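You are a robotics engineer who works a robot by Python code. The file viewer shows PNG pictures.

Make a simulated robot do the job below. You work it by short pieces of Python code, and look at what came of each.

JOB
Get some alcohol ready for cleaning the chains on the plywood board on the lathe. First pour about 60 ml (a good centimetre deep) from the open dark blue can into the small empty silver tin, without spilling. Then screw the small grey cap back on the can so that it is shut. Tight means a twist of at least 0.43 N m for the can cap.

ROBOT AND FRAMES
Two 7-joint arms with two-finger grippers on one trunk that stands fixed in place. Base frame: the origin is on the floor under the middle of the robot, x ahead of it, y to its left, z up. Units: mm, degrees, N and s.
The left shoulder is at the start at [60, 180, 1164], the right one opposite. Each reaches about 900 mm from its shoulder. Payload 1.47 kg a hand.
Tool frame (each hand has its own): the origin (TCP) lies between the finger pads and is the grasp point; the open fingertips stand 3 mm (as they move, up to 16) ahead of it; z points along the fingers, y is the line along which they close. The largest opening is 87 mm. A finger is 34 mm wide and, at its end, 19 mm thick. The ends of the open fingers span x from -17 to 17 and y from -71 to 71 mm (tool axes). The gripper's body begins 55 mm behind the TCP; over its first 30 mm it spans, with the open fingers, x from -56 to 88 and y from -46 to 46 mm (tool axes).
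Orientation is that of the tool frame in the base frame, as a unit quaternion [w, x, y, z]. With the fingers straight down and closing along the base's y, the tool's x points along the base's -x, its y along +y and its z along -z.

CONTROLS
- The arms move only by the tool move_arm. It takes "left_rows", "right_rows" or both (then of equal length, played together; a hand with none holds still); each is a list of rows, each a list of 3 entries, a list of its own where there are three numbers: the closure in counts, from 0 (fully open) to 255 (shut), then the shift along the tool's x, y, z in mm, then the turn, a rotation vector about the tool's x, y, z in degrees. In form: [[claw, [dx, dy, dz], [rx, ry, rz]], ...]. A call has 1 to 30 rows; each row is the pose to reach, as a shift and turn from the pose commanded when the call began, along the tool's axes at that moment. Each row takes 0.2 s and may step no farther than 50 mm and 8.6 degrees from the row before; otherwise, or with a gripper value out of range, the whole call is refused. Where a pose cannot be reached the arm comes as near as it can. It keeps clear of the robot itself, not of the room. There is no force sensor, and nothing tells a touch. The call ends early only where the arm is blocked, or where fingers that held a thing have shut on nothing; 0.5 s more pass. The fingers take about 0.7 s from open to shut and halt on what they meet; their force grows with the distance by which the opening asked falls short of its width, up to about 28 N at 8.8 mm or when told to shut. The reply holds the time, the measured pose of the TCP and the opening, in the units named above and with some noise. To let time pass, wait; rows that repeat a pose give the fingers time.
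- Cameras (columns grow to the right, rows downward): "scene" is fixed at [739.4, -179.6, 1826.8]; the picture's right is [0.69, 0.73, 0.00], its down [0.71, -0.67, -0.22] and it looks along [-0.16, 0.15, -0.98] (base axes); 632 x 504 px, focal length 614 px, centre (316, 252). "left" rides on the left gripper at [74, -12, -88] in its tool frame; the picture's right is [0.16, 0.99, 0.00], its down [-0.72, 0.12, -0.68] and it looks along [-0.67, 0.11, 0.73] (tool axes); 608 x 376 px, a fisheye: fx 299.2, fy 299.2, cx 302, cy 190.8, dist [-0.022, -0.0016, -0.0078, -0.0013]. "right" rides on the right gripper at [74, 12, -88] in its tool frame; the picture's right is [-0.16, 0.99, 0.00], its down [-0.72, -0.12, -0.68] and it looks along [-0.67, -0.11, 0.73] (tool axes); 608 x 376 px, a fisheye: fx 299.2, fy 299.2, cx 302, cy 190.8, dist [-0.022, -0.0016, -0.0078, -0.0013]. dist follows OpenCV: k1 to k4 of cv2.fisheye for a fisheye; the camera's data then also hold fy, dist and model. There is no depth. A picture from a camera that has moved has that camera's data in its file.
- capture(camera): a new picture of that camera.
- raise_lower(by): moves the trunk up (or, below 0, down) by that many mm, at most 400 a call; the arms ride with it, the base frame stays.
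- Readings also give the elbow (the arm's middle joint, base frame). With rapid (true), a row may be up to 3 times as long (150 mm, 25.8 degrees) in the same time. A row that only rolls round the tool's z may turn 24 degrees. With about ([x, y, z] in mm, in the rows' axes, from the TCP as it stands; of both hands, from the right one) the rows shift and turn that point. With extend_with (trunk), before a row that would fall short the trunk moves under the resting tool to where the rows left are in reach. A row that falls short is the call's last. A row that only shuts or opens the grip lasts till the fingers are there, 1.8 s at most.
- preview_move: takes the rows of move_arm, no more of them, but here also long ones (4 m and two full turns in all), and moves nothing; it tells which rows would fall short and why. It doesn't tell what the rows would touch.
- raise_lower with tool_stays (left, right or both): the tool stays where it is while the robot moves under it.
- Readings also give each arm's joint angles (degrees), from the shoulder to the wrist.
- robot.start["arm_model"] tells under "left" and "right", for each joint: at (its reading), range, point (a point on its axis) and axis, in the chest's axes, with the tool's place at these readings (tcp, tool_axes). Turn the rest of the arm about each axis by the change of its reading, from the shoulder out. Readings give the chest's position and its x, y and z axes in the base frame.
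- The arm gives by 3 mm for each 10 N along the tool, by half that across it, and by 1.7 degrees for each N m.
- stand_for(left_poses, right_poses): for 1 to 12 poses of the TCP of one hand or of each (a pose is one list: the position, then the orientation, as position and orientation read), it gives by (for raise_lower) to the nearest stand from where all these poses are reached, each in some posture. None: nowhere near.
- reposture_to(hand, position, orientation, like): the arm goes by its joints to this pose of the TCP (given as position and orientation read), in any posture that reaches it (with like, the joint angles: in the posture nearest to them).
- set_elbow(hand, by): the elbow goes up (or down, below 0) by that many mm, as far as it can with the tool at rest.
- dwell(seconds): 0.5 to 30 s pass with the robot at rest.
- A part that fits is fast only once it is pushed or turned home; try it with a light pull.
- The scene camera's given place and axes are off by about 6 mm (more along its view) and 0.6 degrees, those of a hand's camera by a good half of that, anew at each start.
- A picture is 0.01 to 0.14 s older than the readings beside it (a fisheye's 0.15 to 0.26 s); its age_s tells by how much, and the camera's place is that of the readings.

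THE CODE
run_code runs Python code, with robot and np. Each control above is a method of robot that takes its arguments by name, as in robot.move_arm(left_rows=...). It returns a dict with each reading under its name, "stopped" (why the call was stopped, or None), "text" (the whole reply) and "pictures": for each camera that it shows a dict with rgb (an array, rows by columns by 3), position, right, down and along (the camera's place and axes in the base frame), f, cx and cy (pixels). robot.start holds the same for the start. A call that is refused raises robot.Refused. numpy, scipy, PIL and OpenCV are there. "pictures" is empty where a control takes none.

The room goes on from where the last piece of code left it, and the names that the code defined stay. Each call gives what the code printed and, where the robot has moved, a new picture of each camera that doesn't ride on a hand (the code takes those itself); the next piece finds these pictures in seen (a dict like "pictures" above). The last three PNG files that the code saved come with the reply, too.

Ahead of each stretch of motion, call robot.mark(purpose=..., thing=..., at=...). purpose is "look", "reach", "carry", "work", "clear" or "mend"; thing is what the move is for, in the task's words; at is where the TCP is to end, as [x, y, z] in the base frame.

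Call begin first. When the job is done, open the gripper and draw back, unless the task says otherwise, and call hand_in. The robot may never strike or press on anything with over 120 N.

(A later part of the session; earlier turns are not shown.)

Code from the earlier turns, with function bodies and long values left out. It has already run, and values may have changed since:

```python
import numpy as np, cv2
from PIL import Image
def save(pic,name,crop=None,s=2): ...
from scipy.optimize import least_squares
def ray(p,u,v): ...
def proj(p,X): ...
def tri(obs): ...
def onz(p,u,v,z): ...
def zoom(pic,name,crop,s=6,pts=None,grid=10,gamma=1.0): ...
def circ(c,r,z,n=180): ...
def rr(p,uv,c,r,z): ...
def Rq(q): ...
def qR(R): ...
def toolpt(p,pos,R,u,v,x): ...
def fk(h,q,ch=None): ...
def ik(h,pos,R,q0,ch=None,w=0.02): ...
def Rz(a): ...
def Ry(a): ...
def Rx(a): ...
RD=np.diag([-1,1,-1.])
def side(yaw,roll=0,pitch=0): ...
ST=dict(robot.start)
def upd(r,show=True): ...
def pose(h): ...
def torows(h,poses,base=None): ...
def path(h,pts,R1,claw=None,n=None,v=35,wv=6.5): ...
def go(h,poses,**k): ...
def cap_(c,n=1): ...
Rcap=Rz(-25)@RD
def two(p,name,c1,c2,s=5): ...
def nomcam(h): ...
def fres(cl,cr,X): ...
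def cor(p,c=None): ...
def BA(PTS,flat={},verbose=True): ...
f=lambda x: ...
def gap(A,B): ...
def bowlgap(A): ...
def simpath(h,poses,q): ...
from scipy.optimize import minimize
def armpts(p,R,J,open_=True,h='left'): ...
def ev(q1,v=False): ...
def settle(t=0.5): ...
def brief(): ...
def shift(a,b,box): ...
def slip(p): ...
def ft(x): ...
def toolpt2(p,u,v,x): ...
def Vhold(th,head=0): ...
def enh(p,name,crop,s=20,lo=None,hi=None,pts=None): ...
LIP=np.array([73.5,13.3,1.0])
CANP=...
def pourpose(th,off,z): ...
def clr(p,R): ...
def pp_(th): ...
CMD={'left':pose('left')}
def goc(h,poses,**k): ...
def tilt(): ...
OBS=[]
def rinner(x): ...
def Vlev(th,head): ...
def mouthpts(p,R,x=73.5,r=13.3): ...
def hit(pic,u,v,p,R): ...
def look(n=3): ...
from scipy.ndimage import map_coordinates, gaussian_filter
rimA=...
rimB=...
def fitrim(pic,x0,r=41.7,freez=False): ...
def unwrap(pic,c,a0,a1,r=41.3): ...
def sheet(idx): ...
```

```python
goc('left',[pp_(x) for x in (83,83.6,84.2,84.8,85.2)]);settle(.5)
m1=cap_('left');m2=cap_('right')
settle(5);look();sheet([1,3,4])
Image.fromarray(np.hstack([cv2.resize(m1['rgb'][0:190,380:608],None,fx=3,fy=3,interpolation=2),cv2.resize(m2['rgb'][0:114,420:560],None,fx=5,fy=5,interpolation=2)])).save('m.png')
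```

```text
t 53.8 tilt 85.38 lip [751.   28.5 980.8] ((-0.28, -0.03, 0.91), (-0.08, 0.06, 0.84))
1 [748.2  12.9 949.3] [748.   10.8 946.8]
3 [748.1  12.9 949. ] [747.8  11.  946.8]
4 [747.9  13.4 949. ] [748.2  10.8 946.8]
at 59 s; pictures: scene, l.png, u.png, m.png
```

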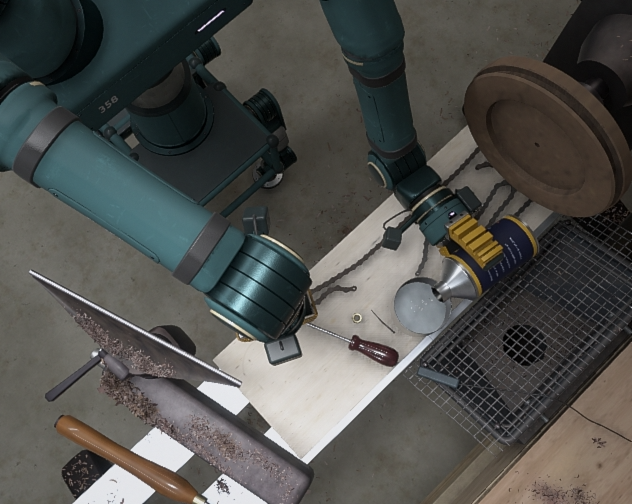

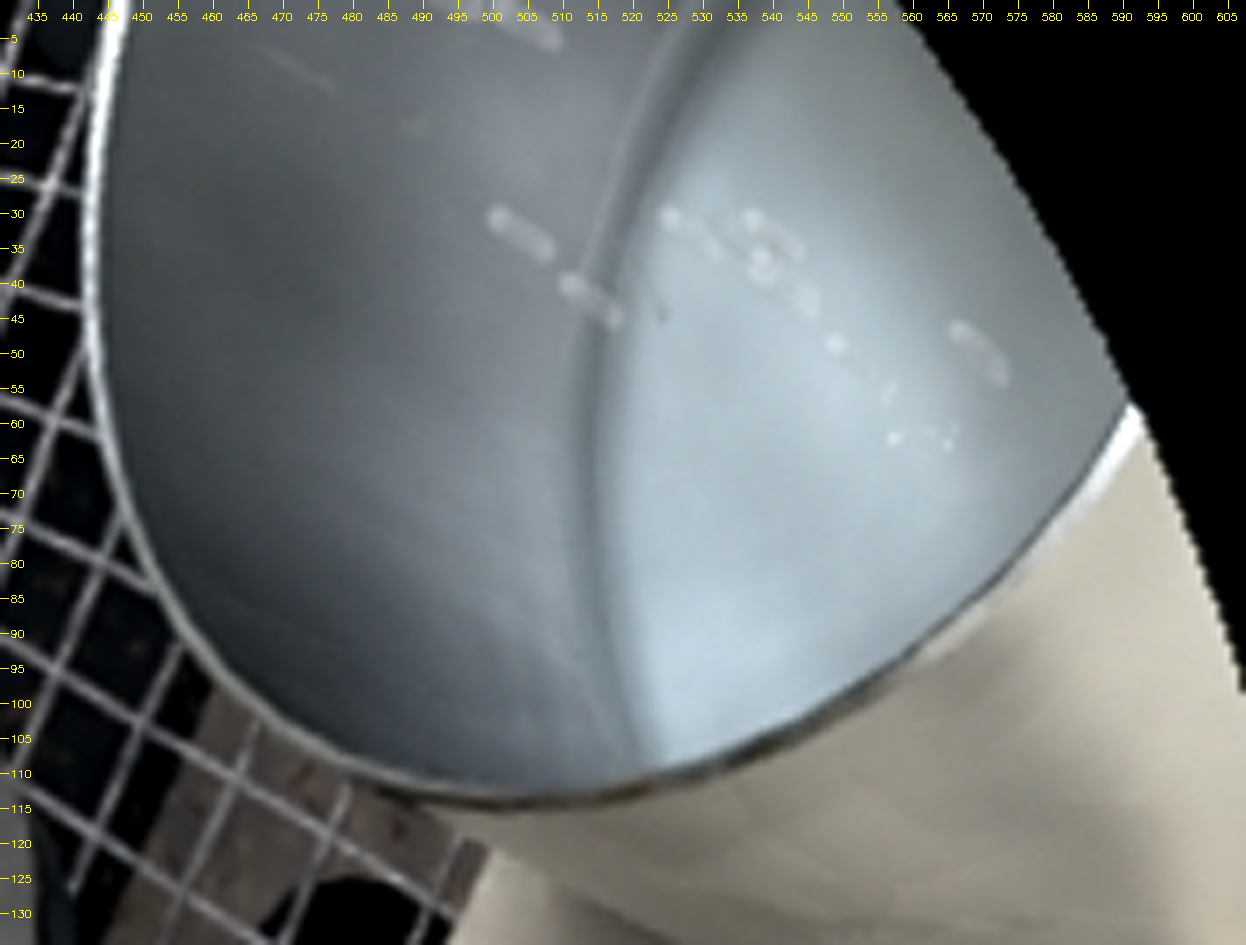

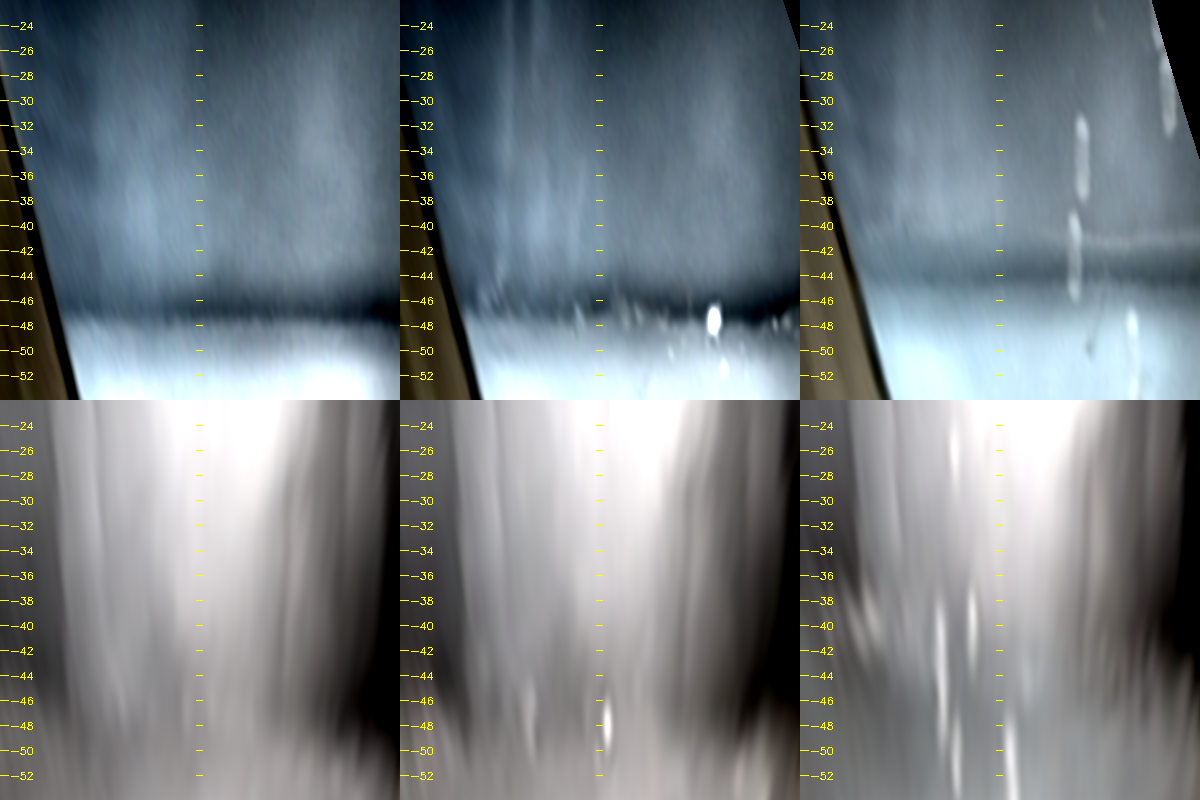

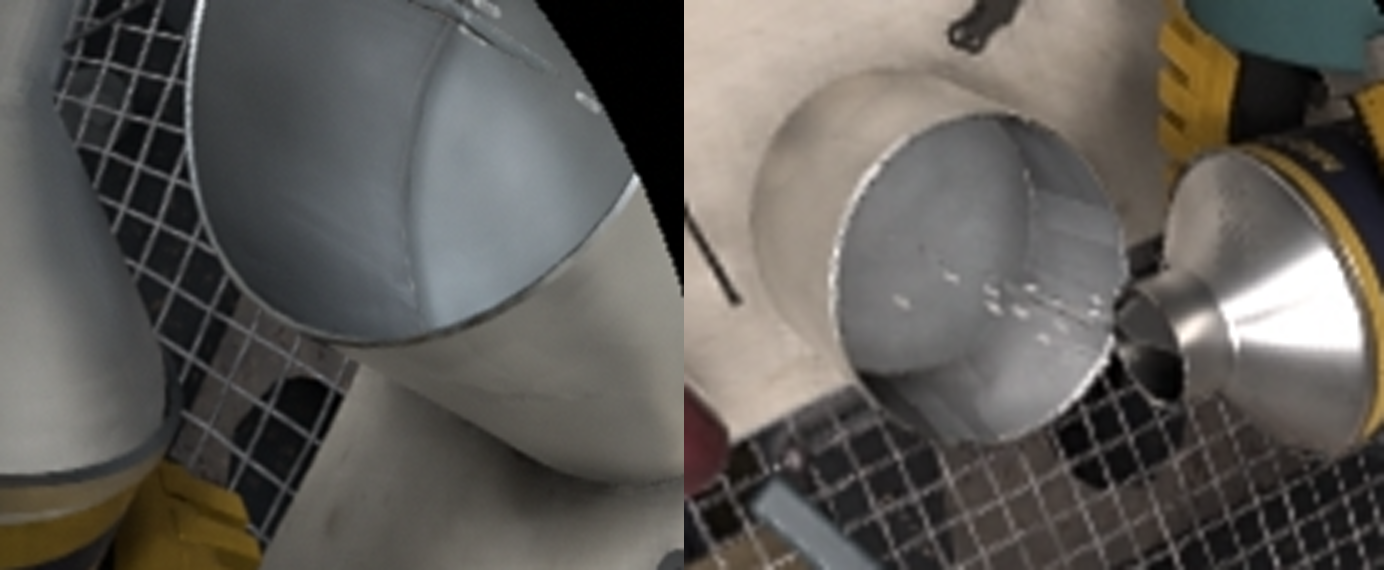

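```python
settle(2);look();sheet([1,4,5])
def prof(i,a0=-10,a1=40):
    o=OBS[i];pic=o['l'];c=o['c'];A=np.radians(np.linspace(a0,a1,120));Z=np.arange(-28,-52,-.1)
    X=np.stack(np.broadcast_arrays(c[0]+41.3*np.cos(A)[None],c[1]+41.3*np.sin(A)[None],c[2]+Z[:,None]),-1)
    q=proj(cor(pic),X.reshape(-1,3));im=np.stack([map_coordinates(pic['rgbf'][...,k],[q[:,1],q[:,0]],order=3) for k in range(3)],-1).reshape(len(Z),len(A),3)
    m=np.median(im,1);g=gaussian_filter(m.mean(1),3);k=g.argmin();d=np.gradient(g)
    ch=np.gradient(gaussian_filter(m[:,1]/m[:,0],5))
    print(i,'darkest',Z[k].round(1),'rise',Z[d.argmax()].round(1),'fall',Z[d.argmin()].round(1),'tint',Z[ch.argmax()].round(1))
for i in(1,3,4,5):prof(i)
```

```text
t 63.9 tilt 85.38 lip [751.   28.5 980.8] ((-0.3, -0.06, 0.91), (-0.08, 0.05, 0.84))
1 [748.2  12.9 949.3] [748.   10.8 946.8]
4 [747.9  13.4 949. ] [748.2  10.8 946.8]
5 [747.9  13.4 949.1] [748.2  10.7 946.8]
1 darkest -46.7 rise -47.7 fall -45.6 tint -32.8
3 darkest -46.3 rise -47.4 fall -45.1 tint -28.8
4 darkest -43.8 rise -44.9 fall -42.2 tint -43.7
5 darkest -43.1 rise -44.1 fall -42.2 tint -39.3
at 68 s; pictures: scene, a.png, l.png, u.png
```

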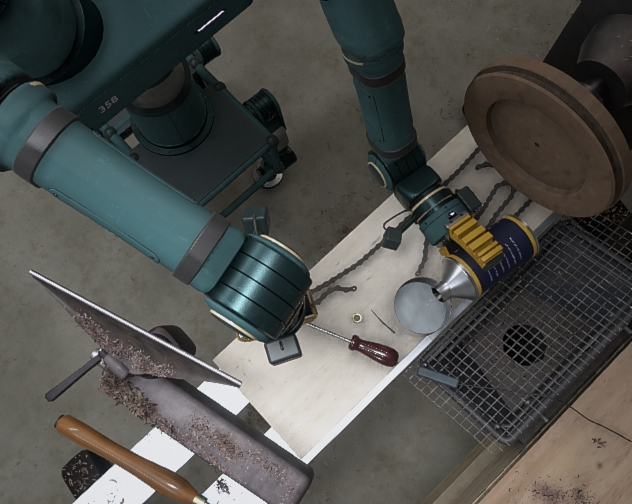

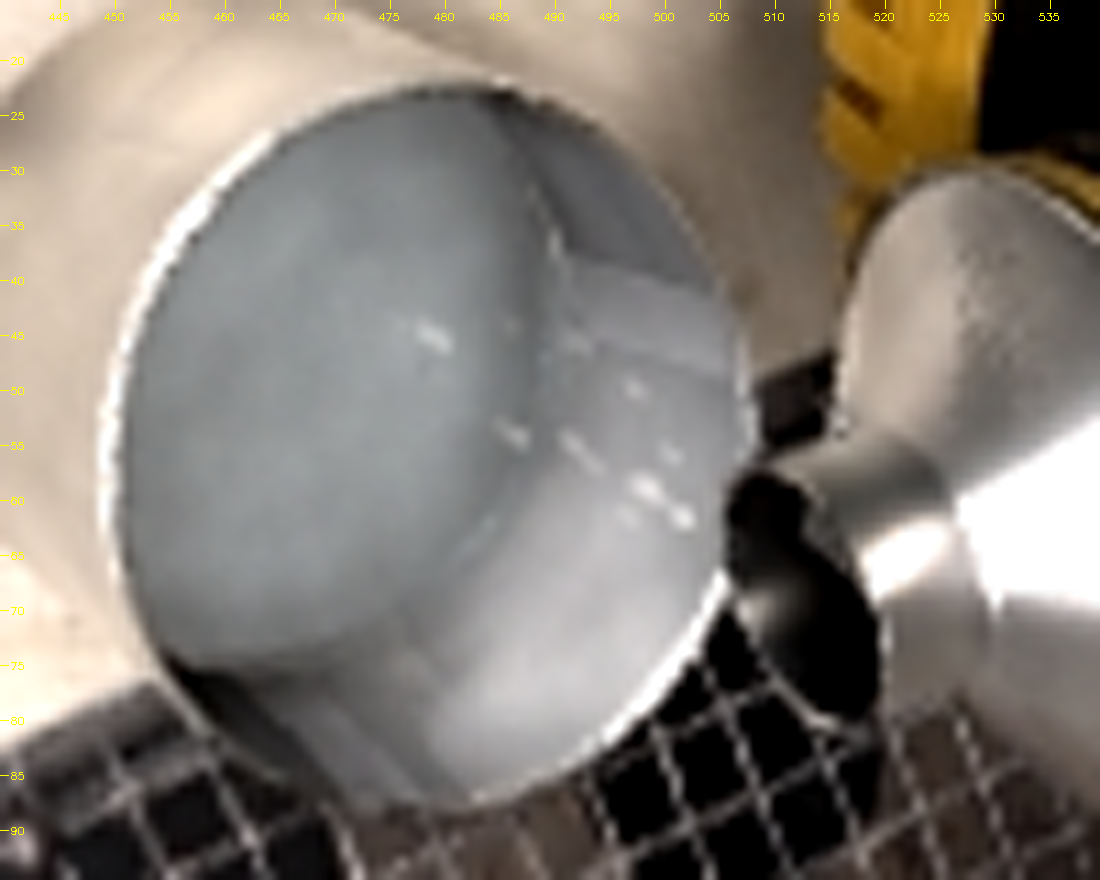

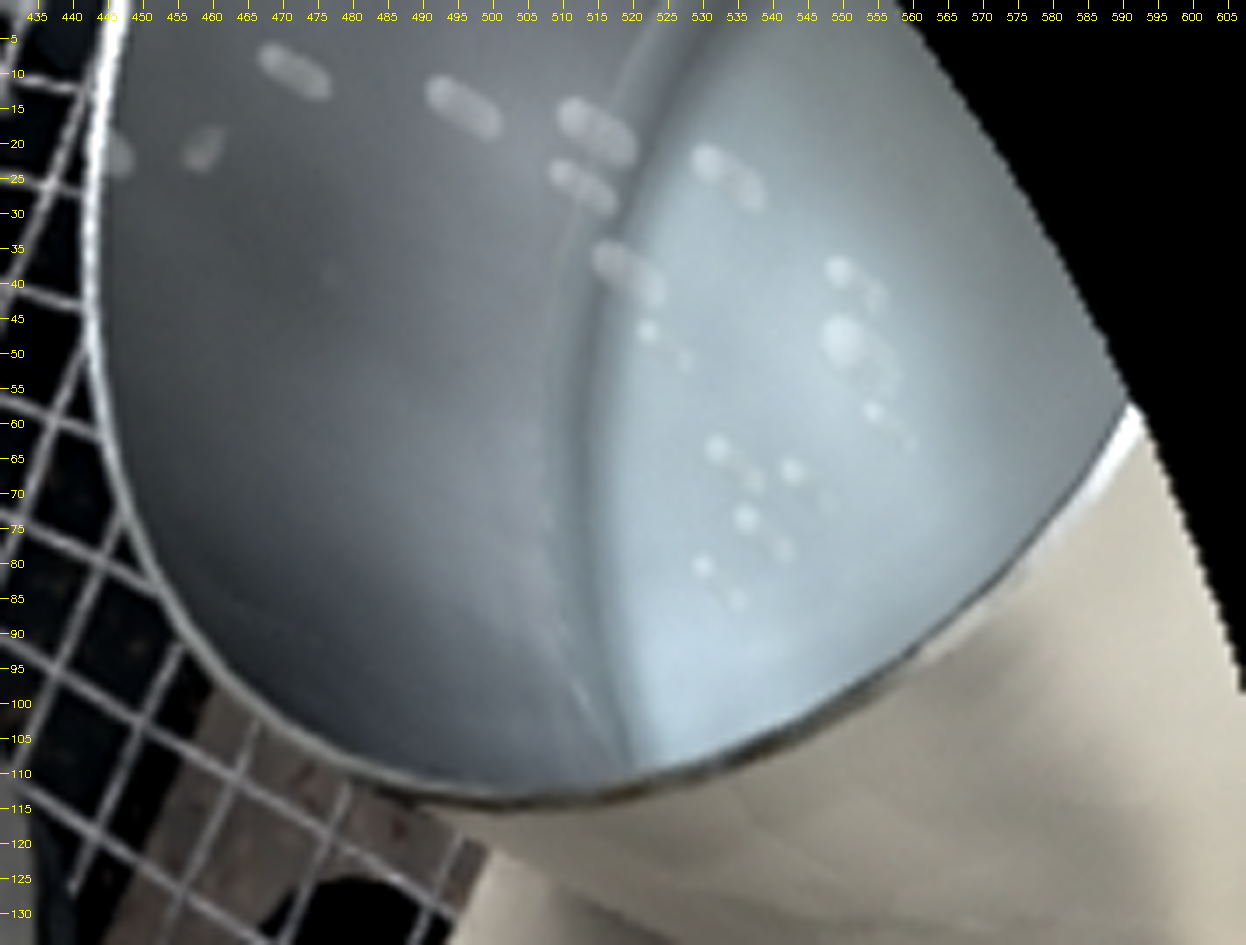

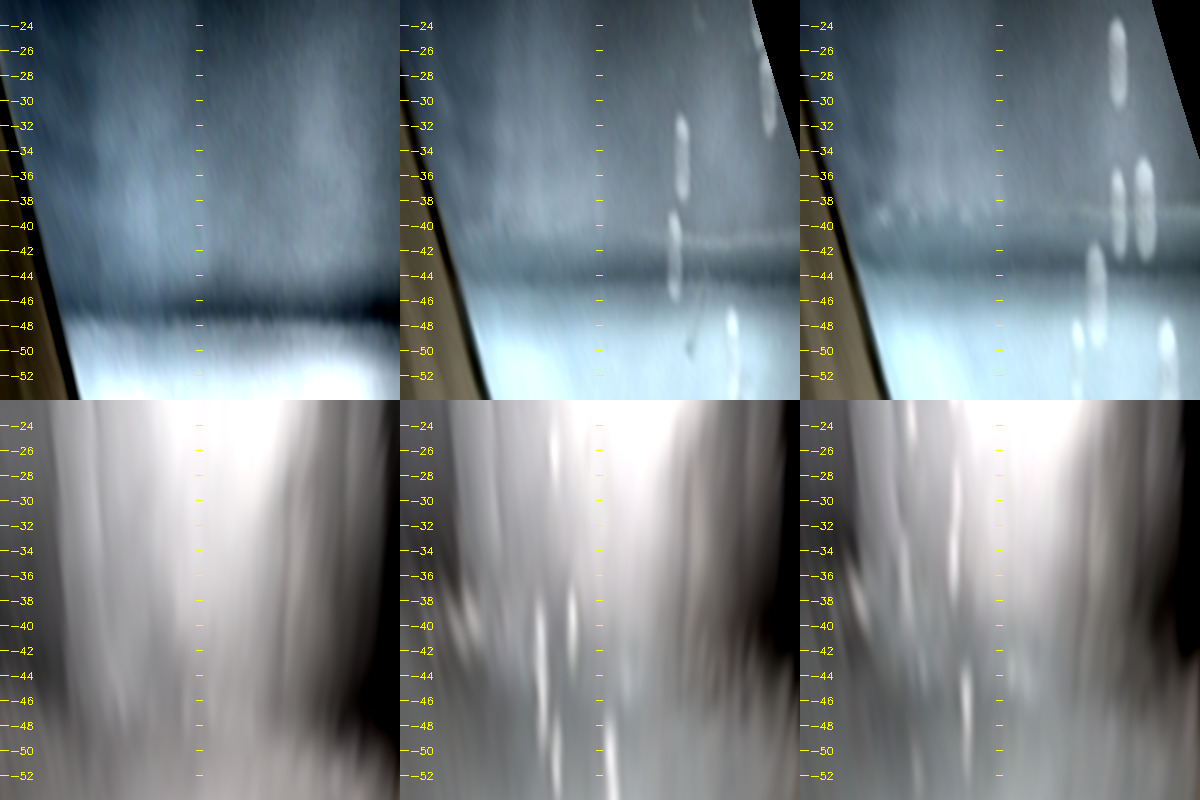

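```python
c=cor(OBS[5]['l'])
for uv in[(549,48),(549,38),(532,63),(530,80),(543,66),(522,47),(565,62),(566,47)]: print(uv,onz(c,*uv,910))
print(proj(c,np.array([[751,28.5,z] for z in(980,965,950,930,910)])).round())
l=cap_('left');r=cap_('right');OBS.append(dict(l=l,r=r,c=OBS[5]['c'],cr=OBS[5]['cr']));prof(6);sheet([1,5,6]);save(l,'l.png');zoom(r,'a.png',(430,5,570,115),8,gamma=.8)
```

```text
(549, 48) [760.4  17.7 910. ]
(549, 38) [762.1  13.1 910. ]
(532, 63) [767.8  27.6 910. ]
(530, 80) [765.2  35.4 910. ]
(543, 66) [760.5  26.8 910. ]
(522, 47) [777.8  22.1 910. ]
(565, 62) [748.9  20.8 910. ]
(566, 47) [750.7  14.2 910. ]
[[409. -13.]
 [453.   7.]
 [489.  28.]
 [528.  54.]
 [556.  77.]]
6 darkest -42.6 rise -46.5 fall -39.2 tint -39.2
1 [748.2  12.9 949.3] [748.   10.8 946.8]
5 [747.9  13.4 949.1] [748.2  10.7 946.8]
6 [747.9  13.4 949.1] [748.2  10.7 946.8]
at 72 s; pictures: u.png, l.png, a.png
```

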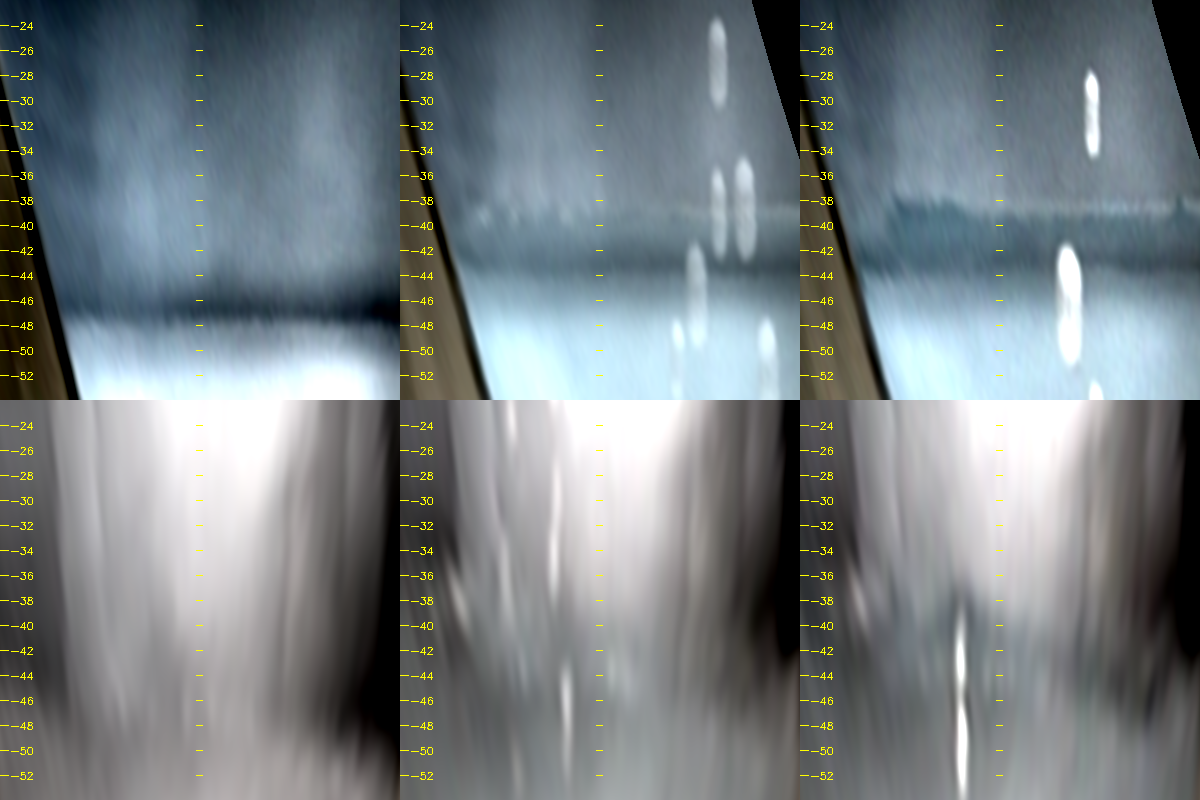

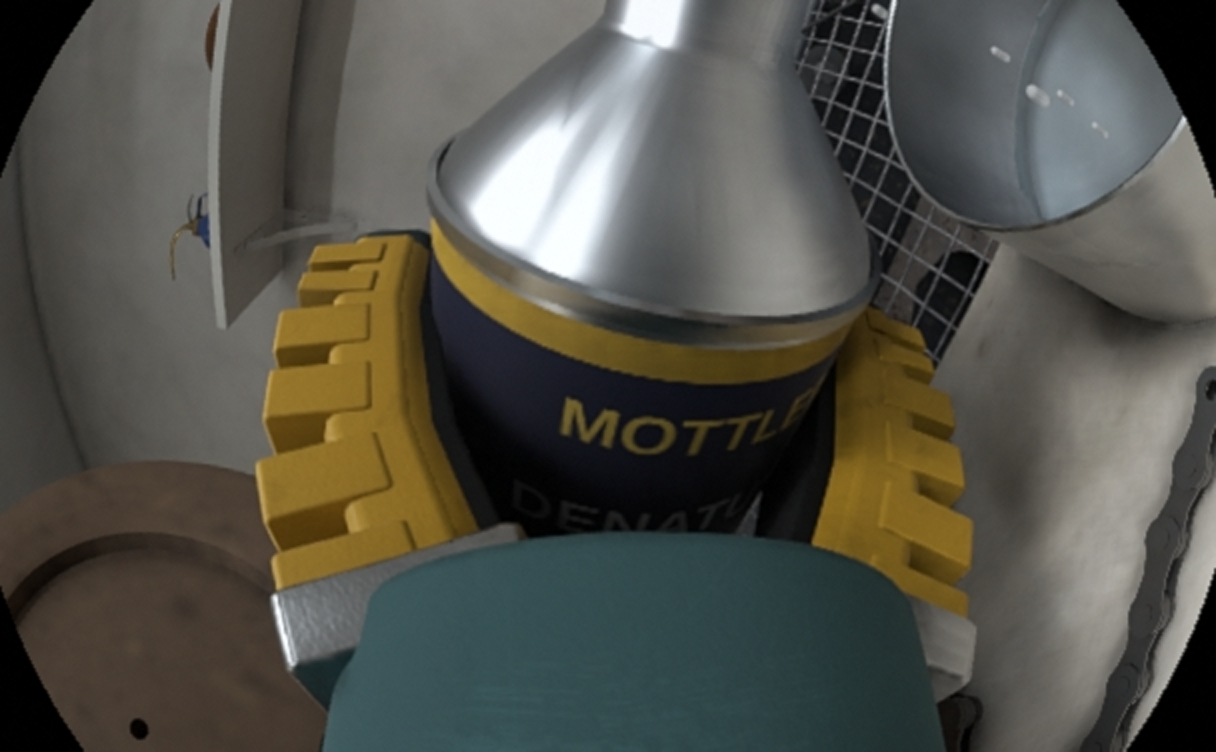

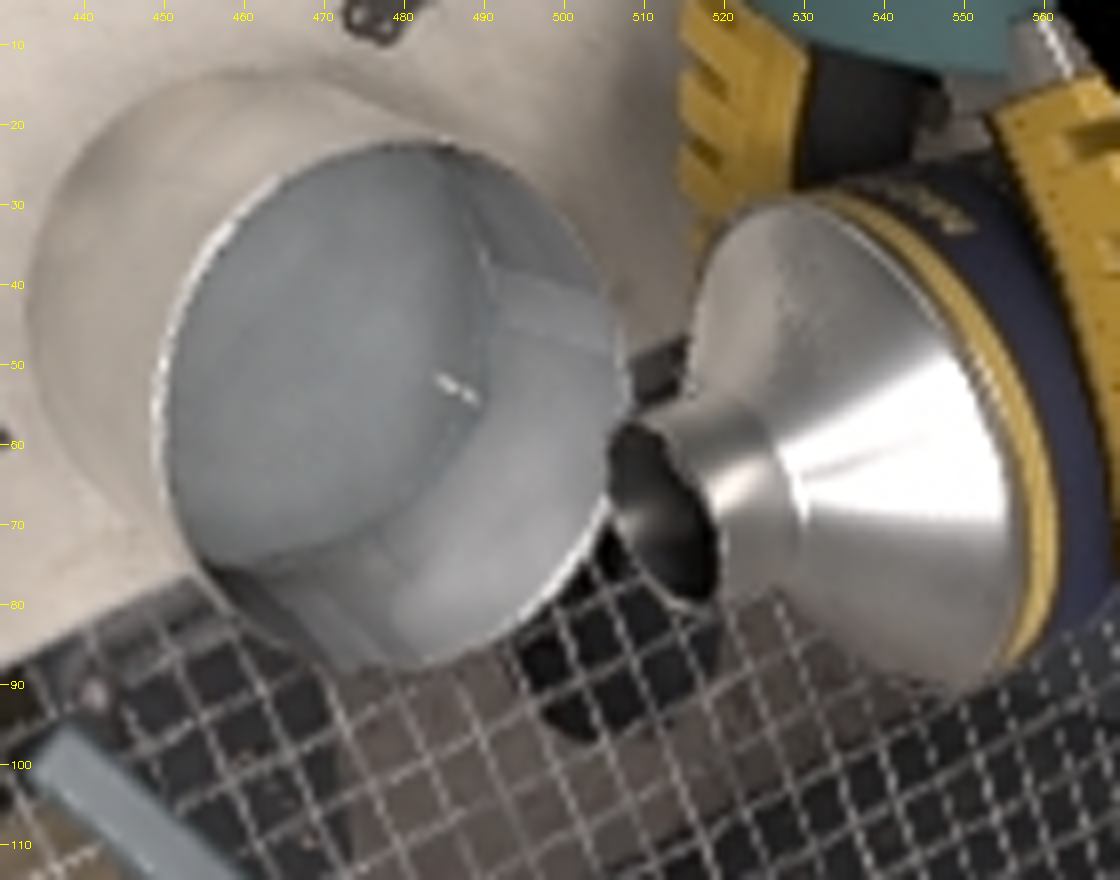

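```python
goc('left',[pp_(x) for x in (85.6,86.05,86.4)]);settle(4)
def level():
    l=cap_('left');r=cap_('right');o=dict(l=l,r=r,cr=OBS[5]['cr']);OBS.append(o)
    o['c']=OBS[-2]['c'];return o
o=level();print(ST['time_s'],tilt());o['c']=fitrim(o['l'],OBS[5]['c'],freez=True);prof(7);sheet([1,6,7])
```

```text
80.9 86.46
7 darkest -42.2 rise -45.8 fall -37.7 tint -37.3
1 [748.2  12.9 949.3] [748.   10.8 946.8]
6 [747.9  13.4 949.1] [748.2  10.7 946.8]
7 [747.8  13.3 949.2] [748.2  10.7 946.8]
at 82 s; pictures: scene, u.png
```

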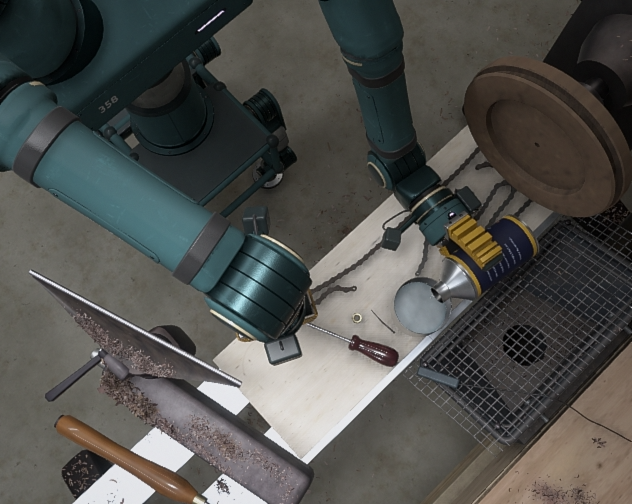

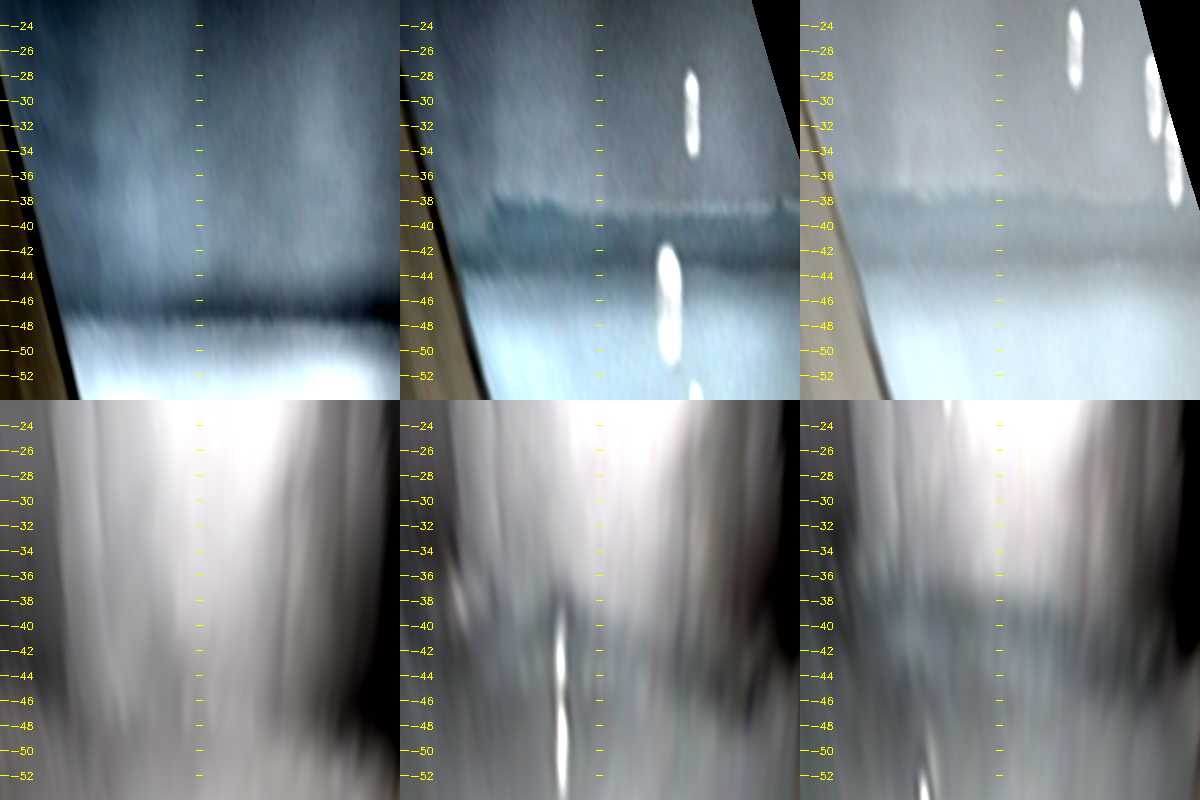

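```python
settle(2.5)
o=level();prof(8)
goc('left',[pp_(x) for x in (85,82.5,79.5,76,72,68,65,63,62)]);settle(1.5)
look(6);o=OBS[-1];o['c']=fitrim(o['l'],OBS[5]['c'],freez=True);OBS[0]['c']=fitrim(OBS[0]['l'],OBS[5]['c'],freez=True)
prof(0);prof(9);sheet([0,8,9]);save(o['l'],'l.png')
zoom(o['r'],'a.png',(520,60,570,110),18,gamma=.5)
```

```text
8 darkest -41.9 rise -45.7 fall -36.3 tint -36.2
t 93.0 tilt 62.46 lip [ 750.    27.6 1029. ] ((-0.3, -0.11, 0.94), (-0.06, -0.06, 0.84))
0 darkest -46.1 rise -47.6 fall -44.4 tint -44.5
9 darkest -37.1 rise -47.9 fall -35.5 tint -35.7
0 [747.9  14.  949.3] [747.9  10.7 946.8]
8 [747.8  13.3 949.2] [748.2  10.7 946.8]
9 [747.8  13.1 949.1] [747.8  10.8 946.8]
at 93 s; pictures: scene, u.png, l.png, a.png
```

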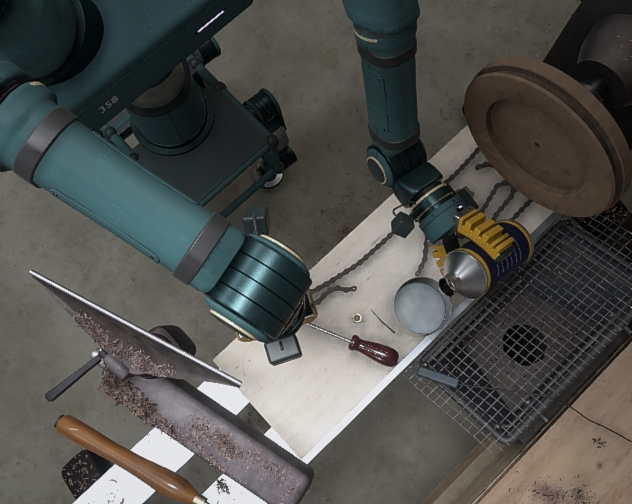

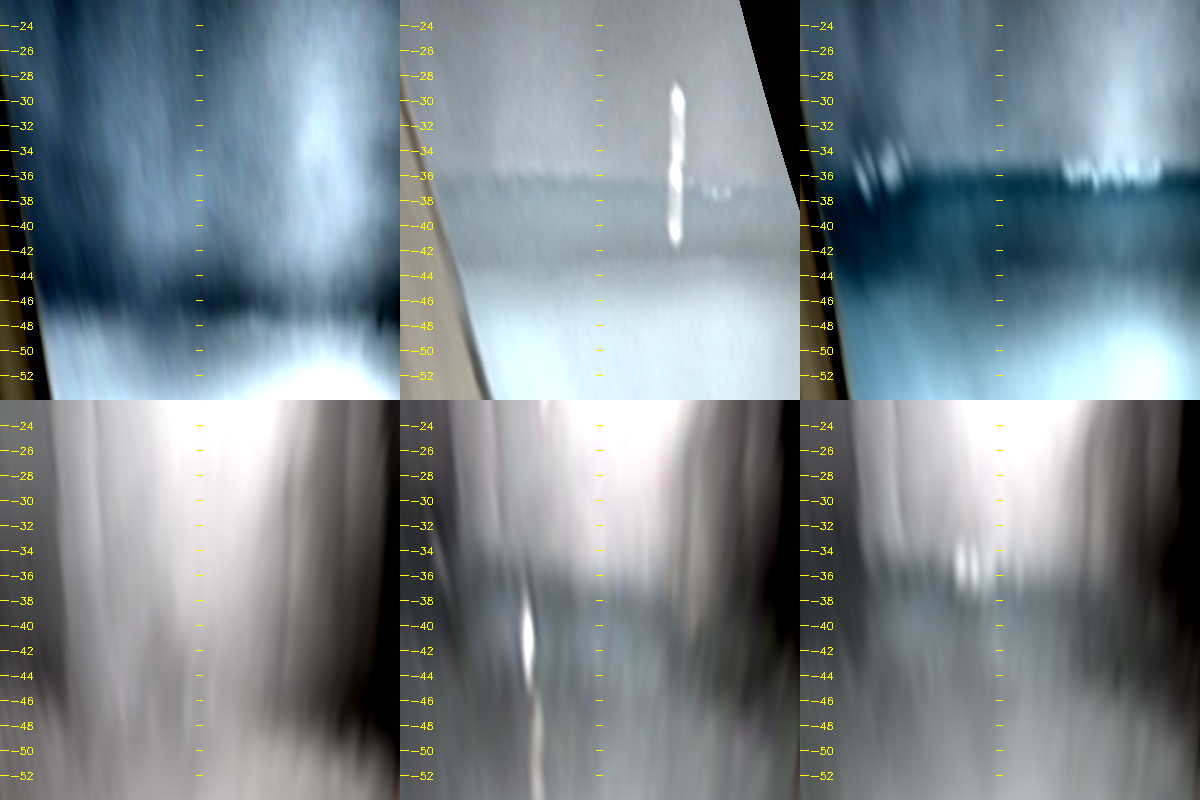

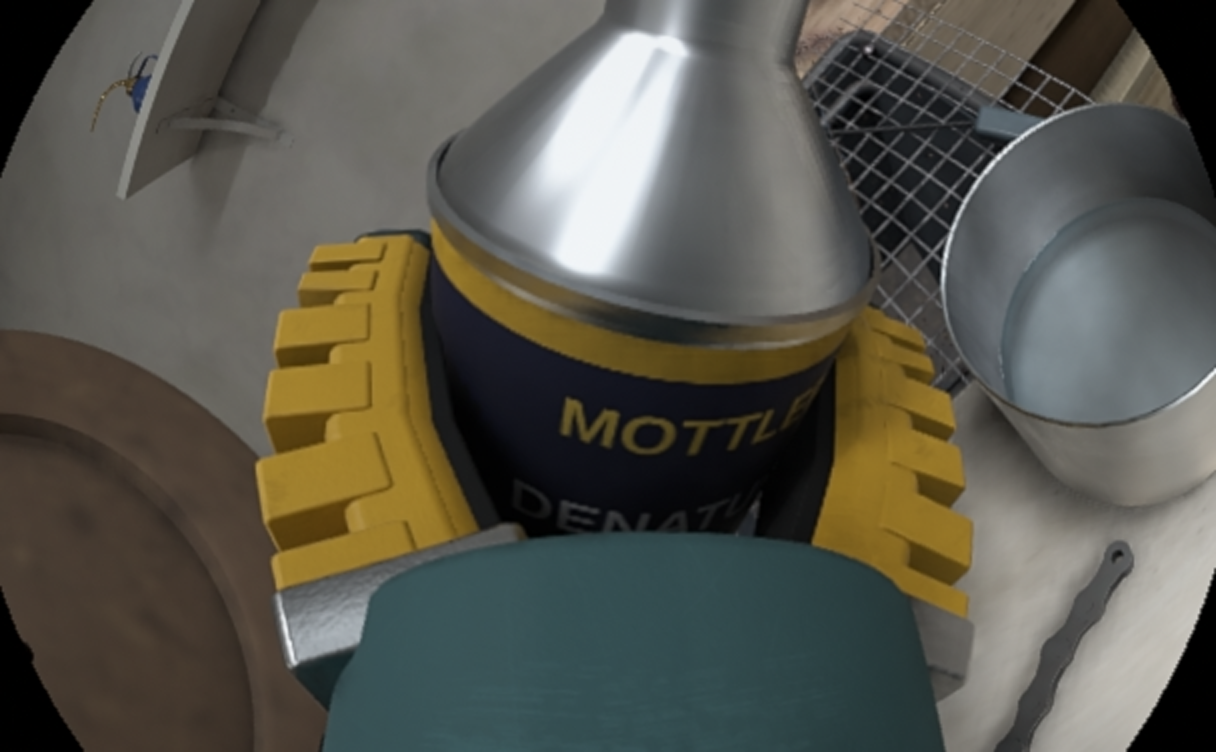

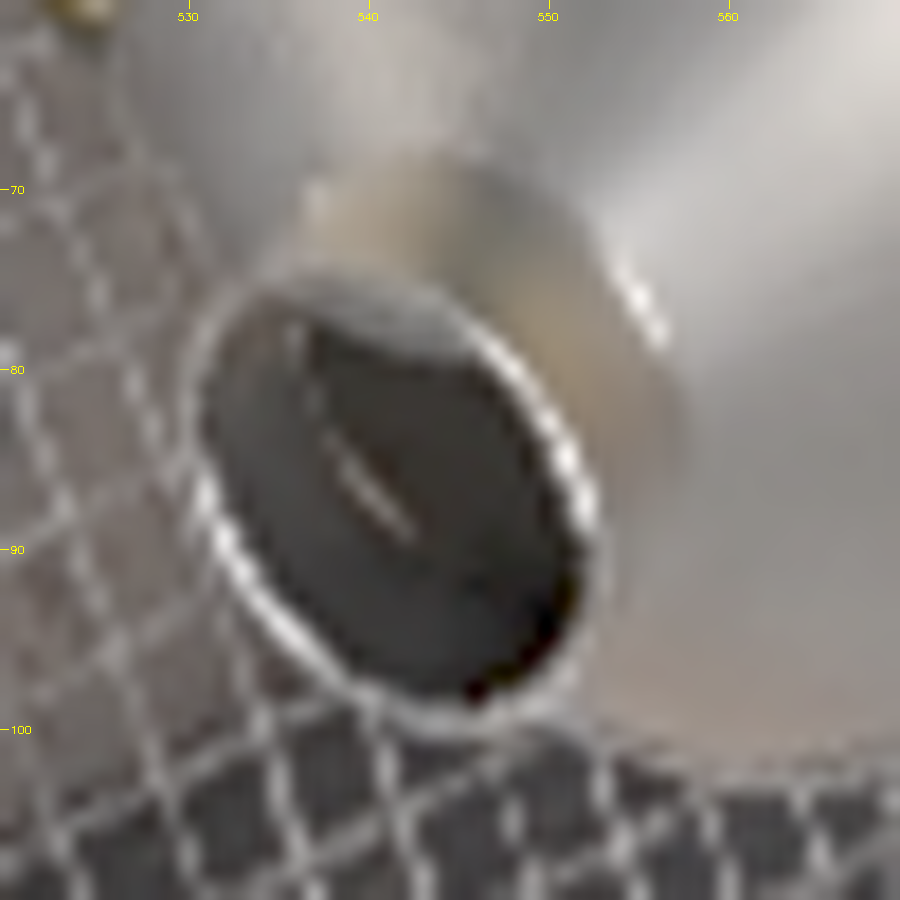

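```python
p,R=pose('left');r=OBS[-1]['r']
m=proj(cor(r),mouthpts(p,R));off=(m.min(0)+m.max(0))/2-np.array([541.4,86.7])
for uv in[(538,77.5),(541,78.7),(544,79.3)]:
    X,h=hit(r,*(np.array(uv)+off),p,R);print(uv,X,h,round(Vlev(62.46,h)))
C1=np.array([723,-191.])
Rs=side(-20);pset=np.r_[C1,977.5]-1*Rs[:,2]
lp=[pp_(x) for x in(59.5,55,49,42,35,28,21.5,15.5)]
for th,yw,pp in[(10,-8,(752,51,1047)),(5.5,-8.5,(750,40,1047)),(2,-9,(748,25,1046)),(0,-10,(746,6,1045)),(0,-11,(744,-16,1045)),(0,-12.5,(741,-40,1044)),(0,-14,(738,-64,1042)),(0,-15.5,(735,-88,1038)),(0,-17,(732,-112,1032)),(0,-18,(729,-135,1025)),(0,-19,(726,-156,1017)),(0,-19.6,(724,-173,1008)),(0,-20,(722.6,-184,999)),(0,-20,(722.1,-189.5,991))]:
    lp.append((255,np.array(pp,float),side(yw,th)))
for dz in(8,4,1.5,0): lp.append((255,pset+[0,0,dz],Rs))
n=len(lp);pr,Rr=pose('right');CMD['right']=(pr,Rcap);rp=[]
for i in range(1,n+1):
    t=i/n;s_=0.75*t+0.25*(3*t*t-2*t**3);sx=min(1,t/0.8);sx=3*sx*sx-2*sx**3;sz=max(0,(t-.72)/.28);sz=3*sz*sz-2*sz**3
    rp.append((255,np.r_[pr[:2]+(C1-pr[:2])*sx,pr[2]+(1110-pr[2])*sz],Rz(-25+185*s_)@RD))
ql=simpath('left',lp,ST['left_joint angles']);qr_=simpath('right',rp,ST['right_joint angles'])
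print(n,[round(gap(armpts(*fk('left',a)[:3]),armpts(*fk('right',b)[:3],False,'right'))) for a,b in zip(ql,qr_)])
print([round(gap(np.c_[CANP@a[2].T+a[1],np.zeros(len(CANP))],armpts(*fk('right',b)[:3],False,'right'))) for a,b in zip(lp,qr_)])
print([clr(*a[1:])[0].item() for a in lp]);print(ql[-1].round(),qr_[-1].round())
print(robot.preview_move(left_rows=torows('left',lp,CMD['left']),right_rows=torows('right',rp,CMD['right']))['text'])
```

```text
(538, 77.5) [20.1 26.1 23.2] -36.4 182
(541, 78.7) [15.9 23.6 25.8] -36.2 183
(544, 79.3) [11.2 21.2 27.8] -36.2 183
26 [162, 160, 159, 155, 150, 149, 150, 155, 152, 143, 133, 122, 110, 96, 85, 80, 80, 69, 63, 59, 58, 59, 60, 62, 61, 60]
[202, 198, 193, 187, 180, 175, 173, 174, 173, 167, 158, 147, 134, 114, 95, 73, 57, 49, 46, 48, 51, 51, 48, 44, 41, 40]
[12.1, 12.9, 12.8, 16.8, 31.0, 23.6, 13.8, 12.7, 13.6, 15.5, 16.3, 16.5, 16.5, 15.5, 13.5, 25.0, 47.6, 70.7, 84.3, 93.8, 100.3, 103.1, 103.0, 102.2, 101.9, 101.7]
[-15.  83.  15.  76.  -0. -61. 146.] [   6.   60.   27.   44.  -43.   85. -145.]
right hand would fall short: row 26 (row 26: joint 7 at its end (1 is at the shoulder); short by 1.0 mm and 3.0 degrees; another posture of the arm reaches the last pose; with extend_with the robot looks for a place from which the rows are in reach)
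at 93 s; pictures: scene
```

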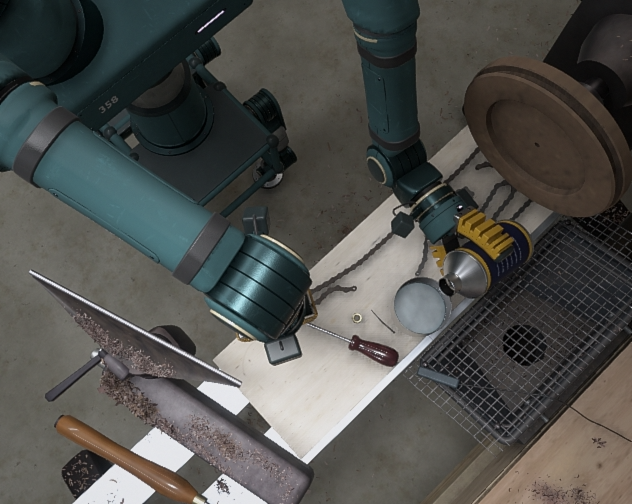

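```python
rp=[]
for i in range(1,n+1):
    t=i/n;s_=0.75*t+0.25*(3*t*t-2*t**3);sx=min(1,t/0.8);sx=3*sx*sx-2*sx**3;sz=max(0,(t-.72)/.28);sz=3*sz*sz-2*sz**3
    rp.append((255,np.r_[pr[:2]+(C1-pr[:2])*sx,pr[2]+(1110-pr[2])*sz],Rz(-25+170*s_)@RD))
LR=torows('left',lp,CMD['left']);RR_=torows('right',rp,CMD['right'])
tx=robot.preview_move(left_rows=LR,right_rows=RR_)['text'];print(tx)
if 'every row' in tx:
    robot.mark(purpose='carry',thing='dark blue can back to the board, and the small grey cap over it',at=[722,-191,977])
    upd(robot.move_arm(left_rows=LR,right_rows=RR_));CMD['left']=lp[-1][1:];CMD['right']=rp[-1][1:]
    settle();brief()
    L10=cap_('left',3);R10=cap_('right',4);print(slip(L10));save(L10,'l.png');save(R10,'r.png');zoom(R10,'a.png',(230,50,380,210),7,gamma=.6)
```

```text
every row is in reach
time_s: 98.6
left_position: [722.4, -190.1, 977.9]
left_orientation: [0.123, 0.694, -0.122, 0.699]
left_grip_width: 65.7
left_joint angles: [-15.2, 83.0, 14.4, 75.4, -0.3, -61.6, 146.7]
left_elbow: [409.8, 84.1, 1209.2]
right_position: [724.2, -190.5, 1109.4]
right_orientation: [0.001, 0.954, -0.298, -0.003]
right_grip_width: 23.5
right_joint angles: [5.3, 59.4, 23.7, 43.3, -40.2, 84.8, -131.7]
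right_elbow: [388.1, -247.1, 1305.8]
left joints allow a turn about the tool's z of: [360.0, -80.0]
right joints allow a turn about the tool's z of: [320.0, -40.0]
trunk travel left (down, up): [-163.0, 67.0]
chest position: [30.1, 0.2, 1163.6]
chest axes: [[1.0, 0.0, -0.0001], [0.0, 1.0, 0.0001], [0.0001, -0.0001, 1.0]]
left [722.4, -190.0, 977.9] [0.122, 0.694, -0.121, 0.699] 65.7 [-15.2, 83.0, 14.4, 75.3, -0.3, -61.6, 146.7] [411.0, 82.1, 1207.8]
right [724.2, -190.4, 1109.6] [0.001, 0.954, -0.298, -0.002] 23.5 [5.2, 59.4, 23.7, 43.3, -40.2, 84.8, -131.6] [388.1, -247.1, 1305.8]
t 99.1 stopped None [30.1, 0.3, 1163.5]
((-0.26, -0.22, 0.98), (-0.09, -0.15, 0.98), (-0.09, -0.37, 0.95))
at 99 s; pictures: scene, l.png, r.png, a.png
```

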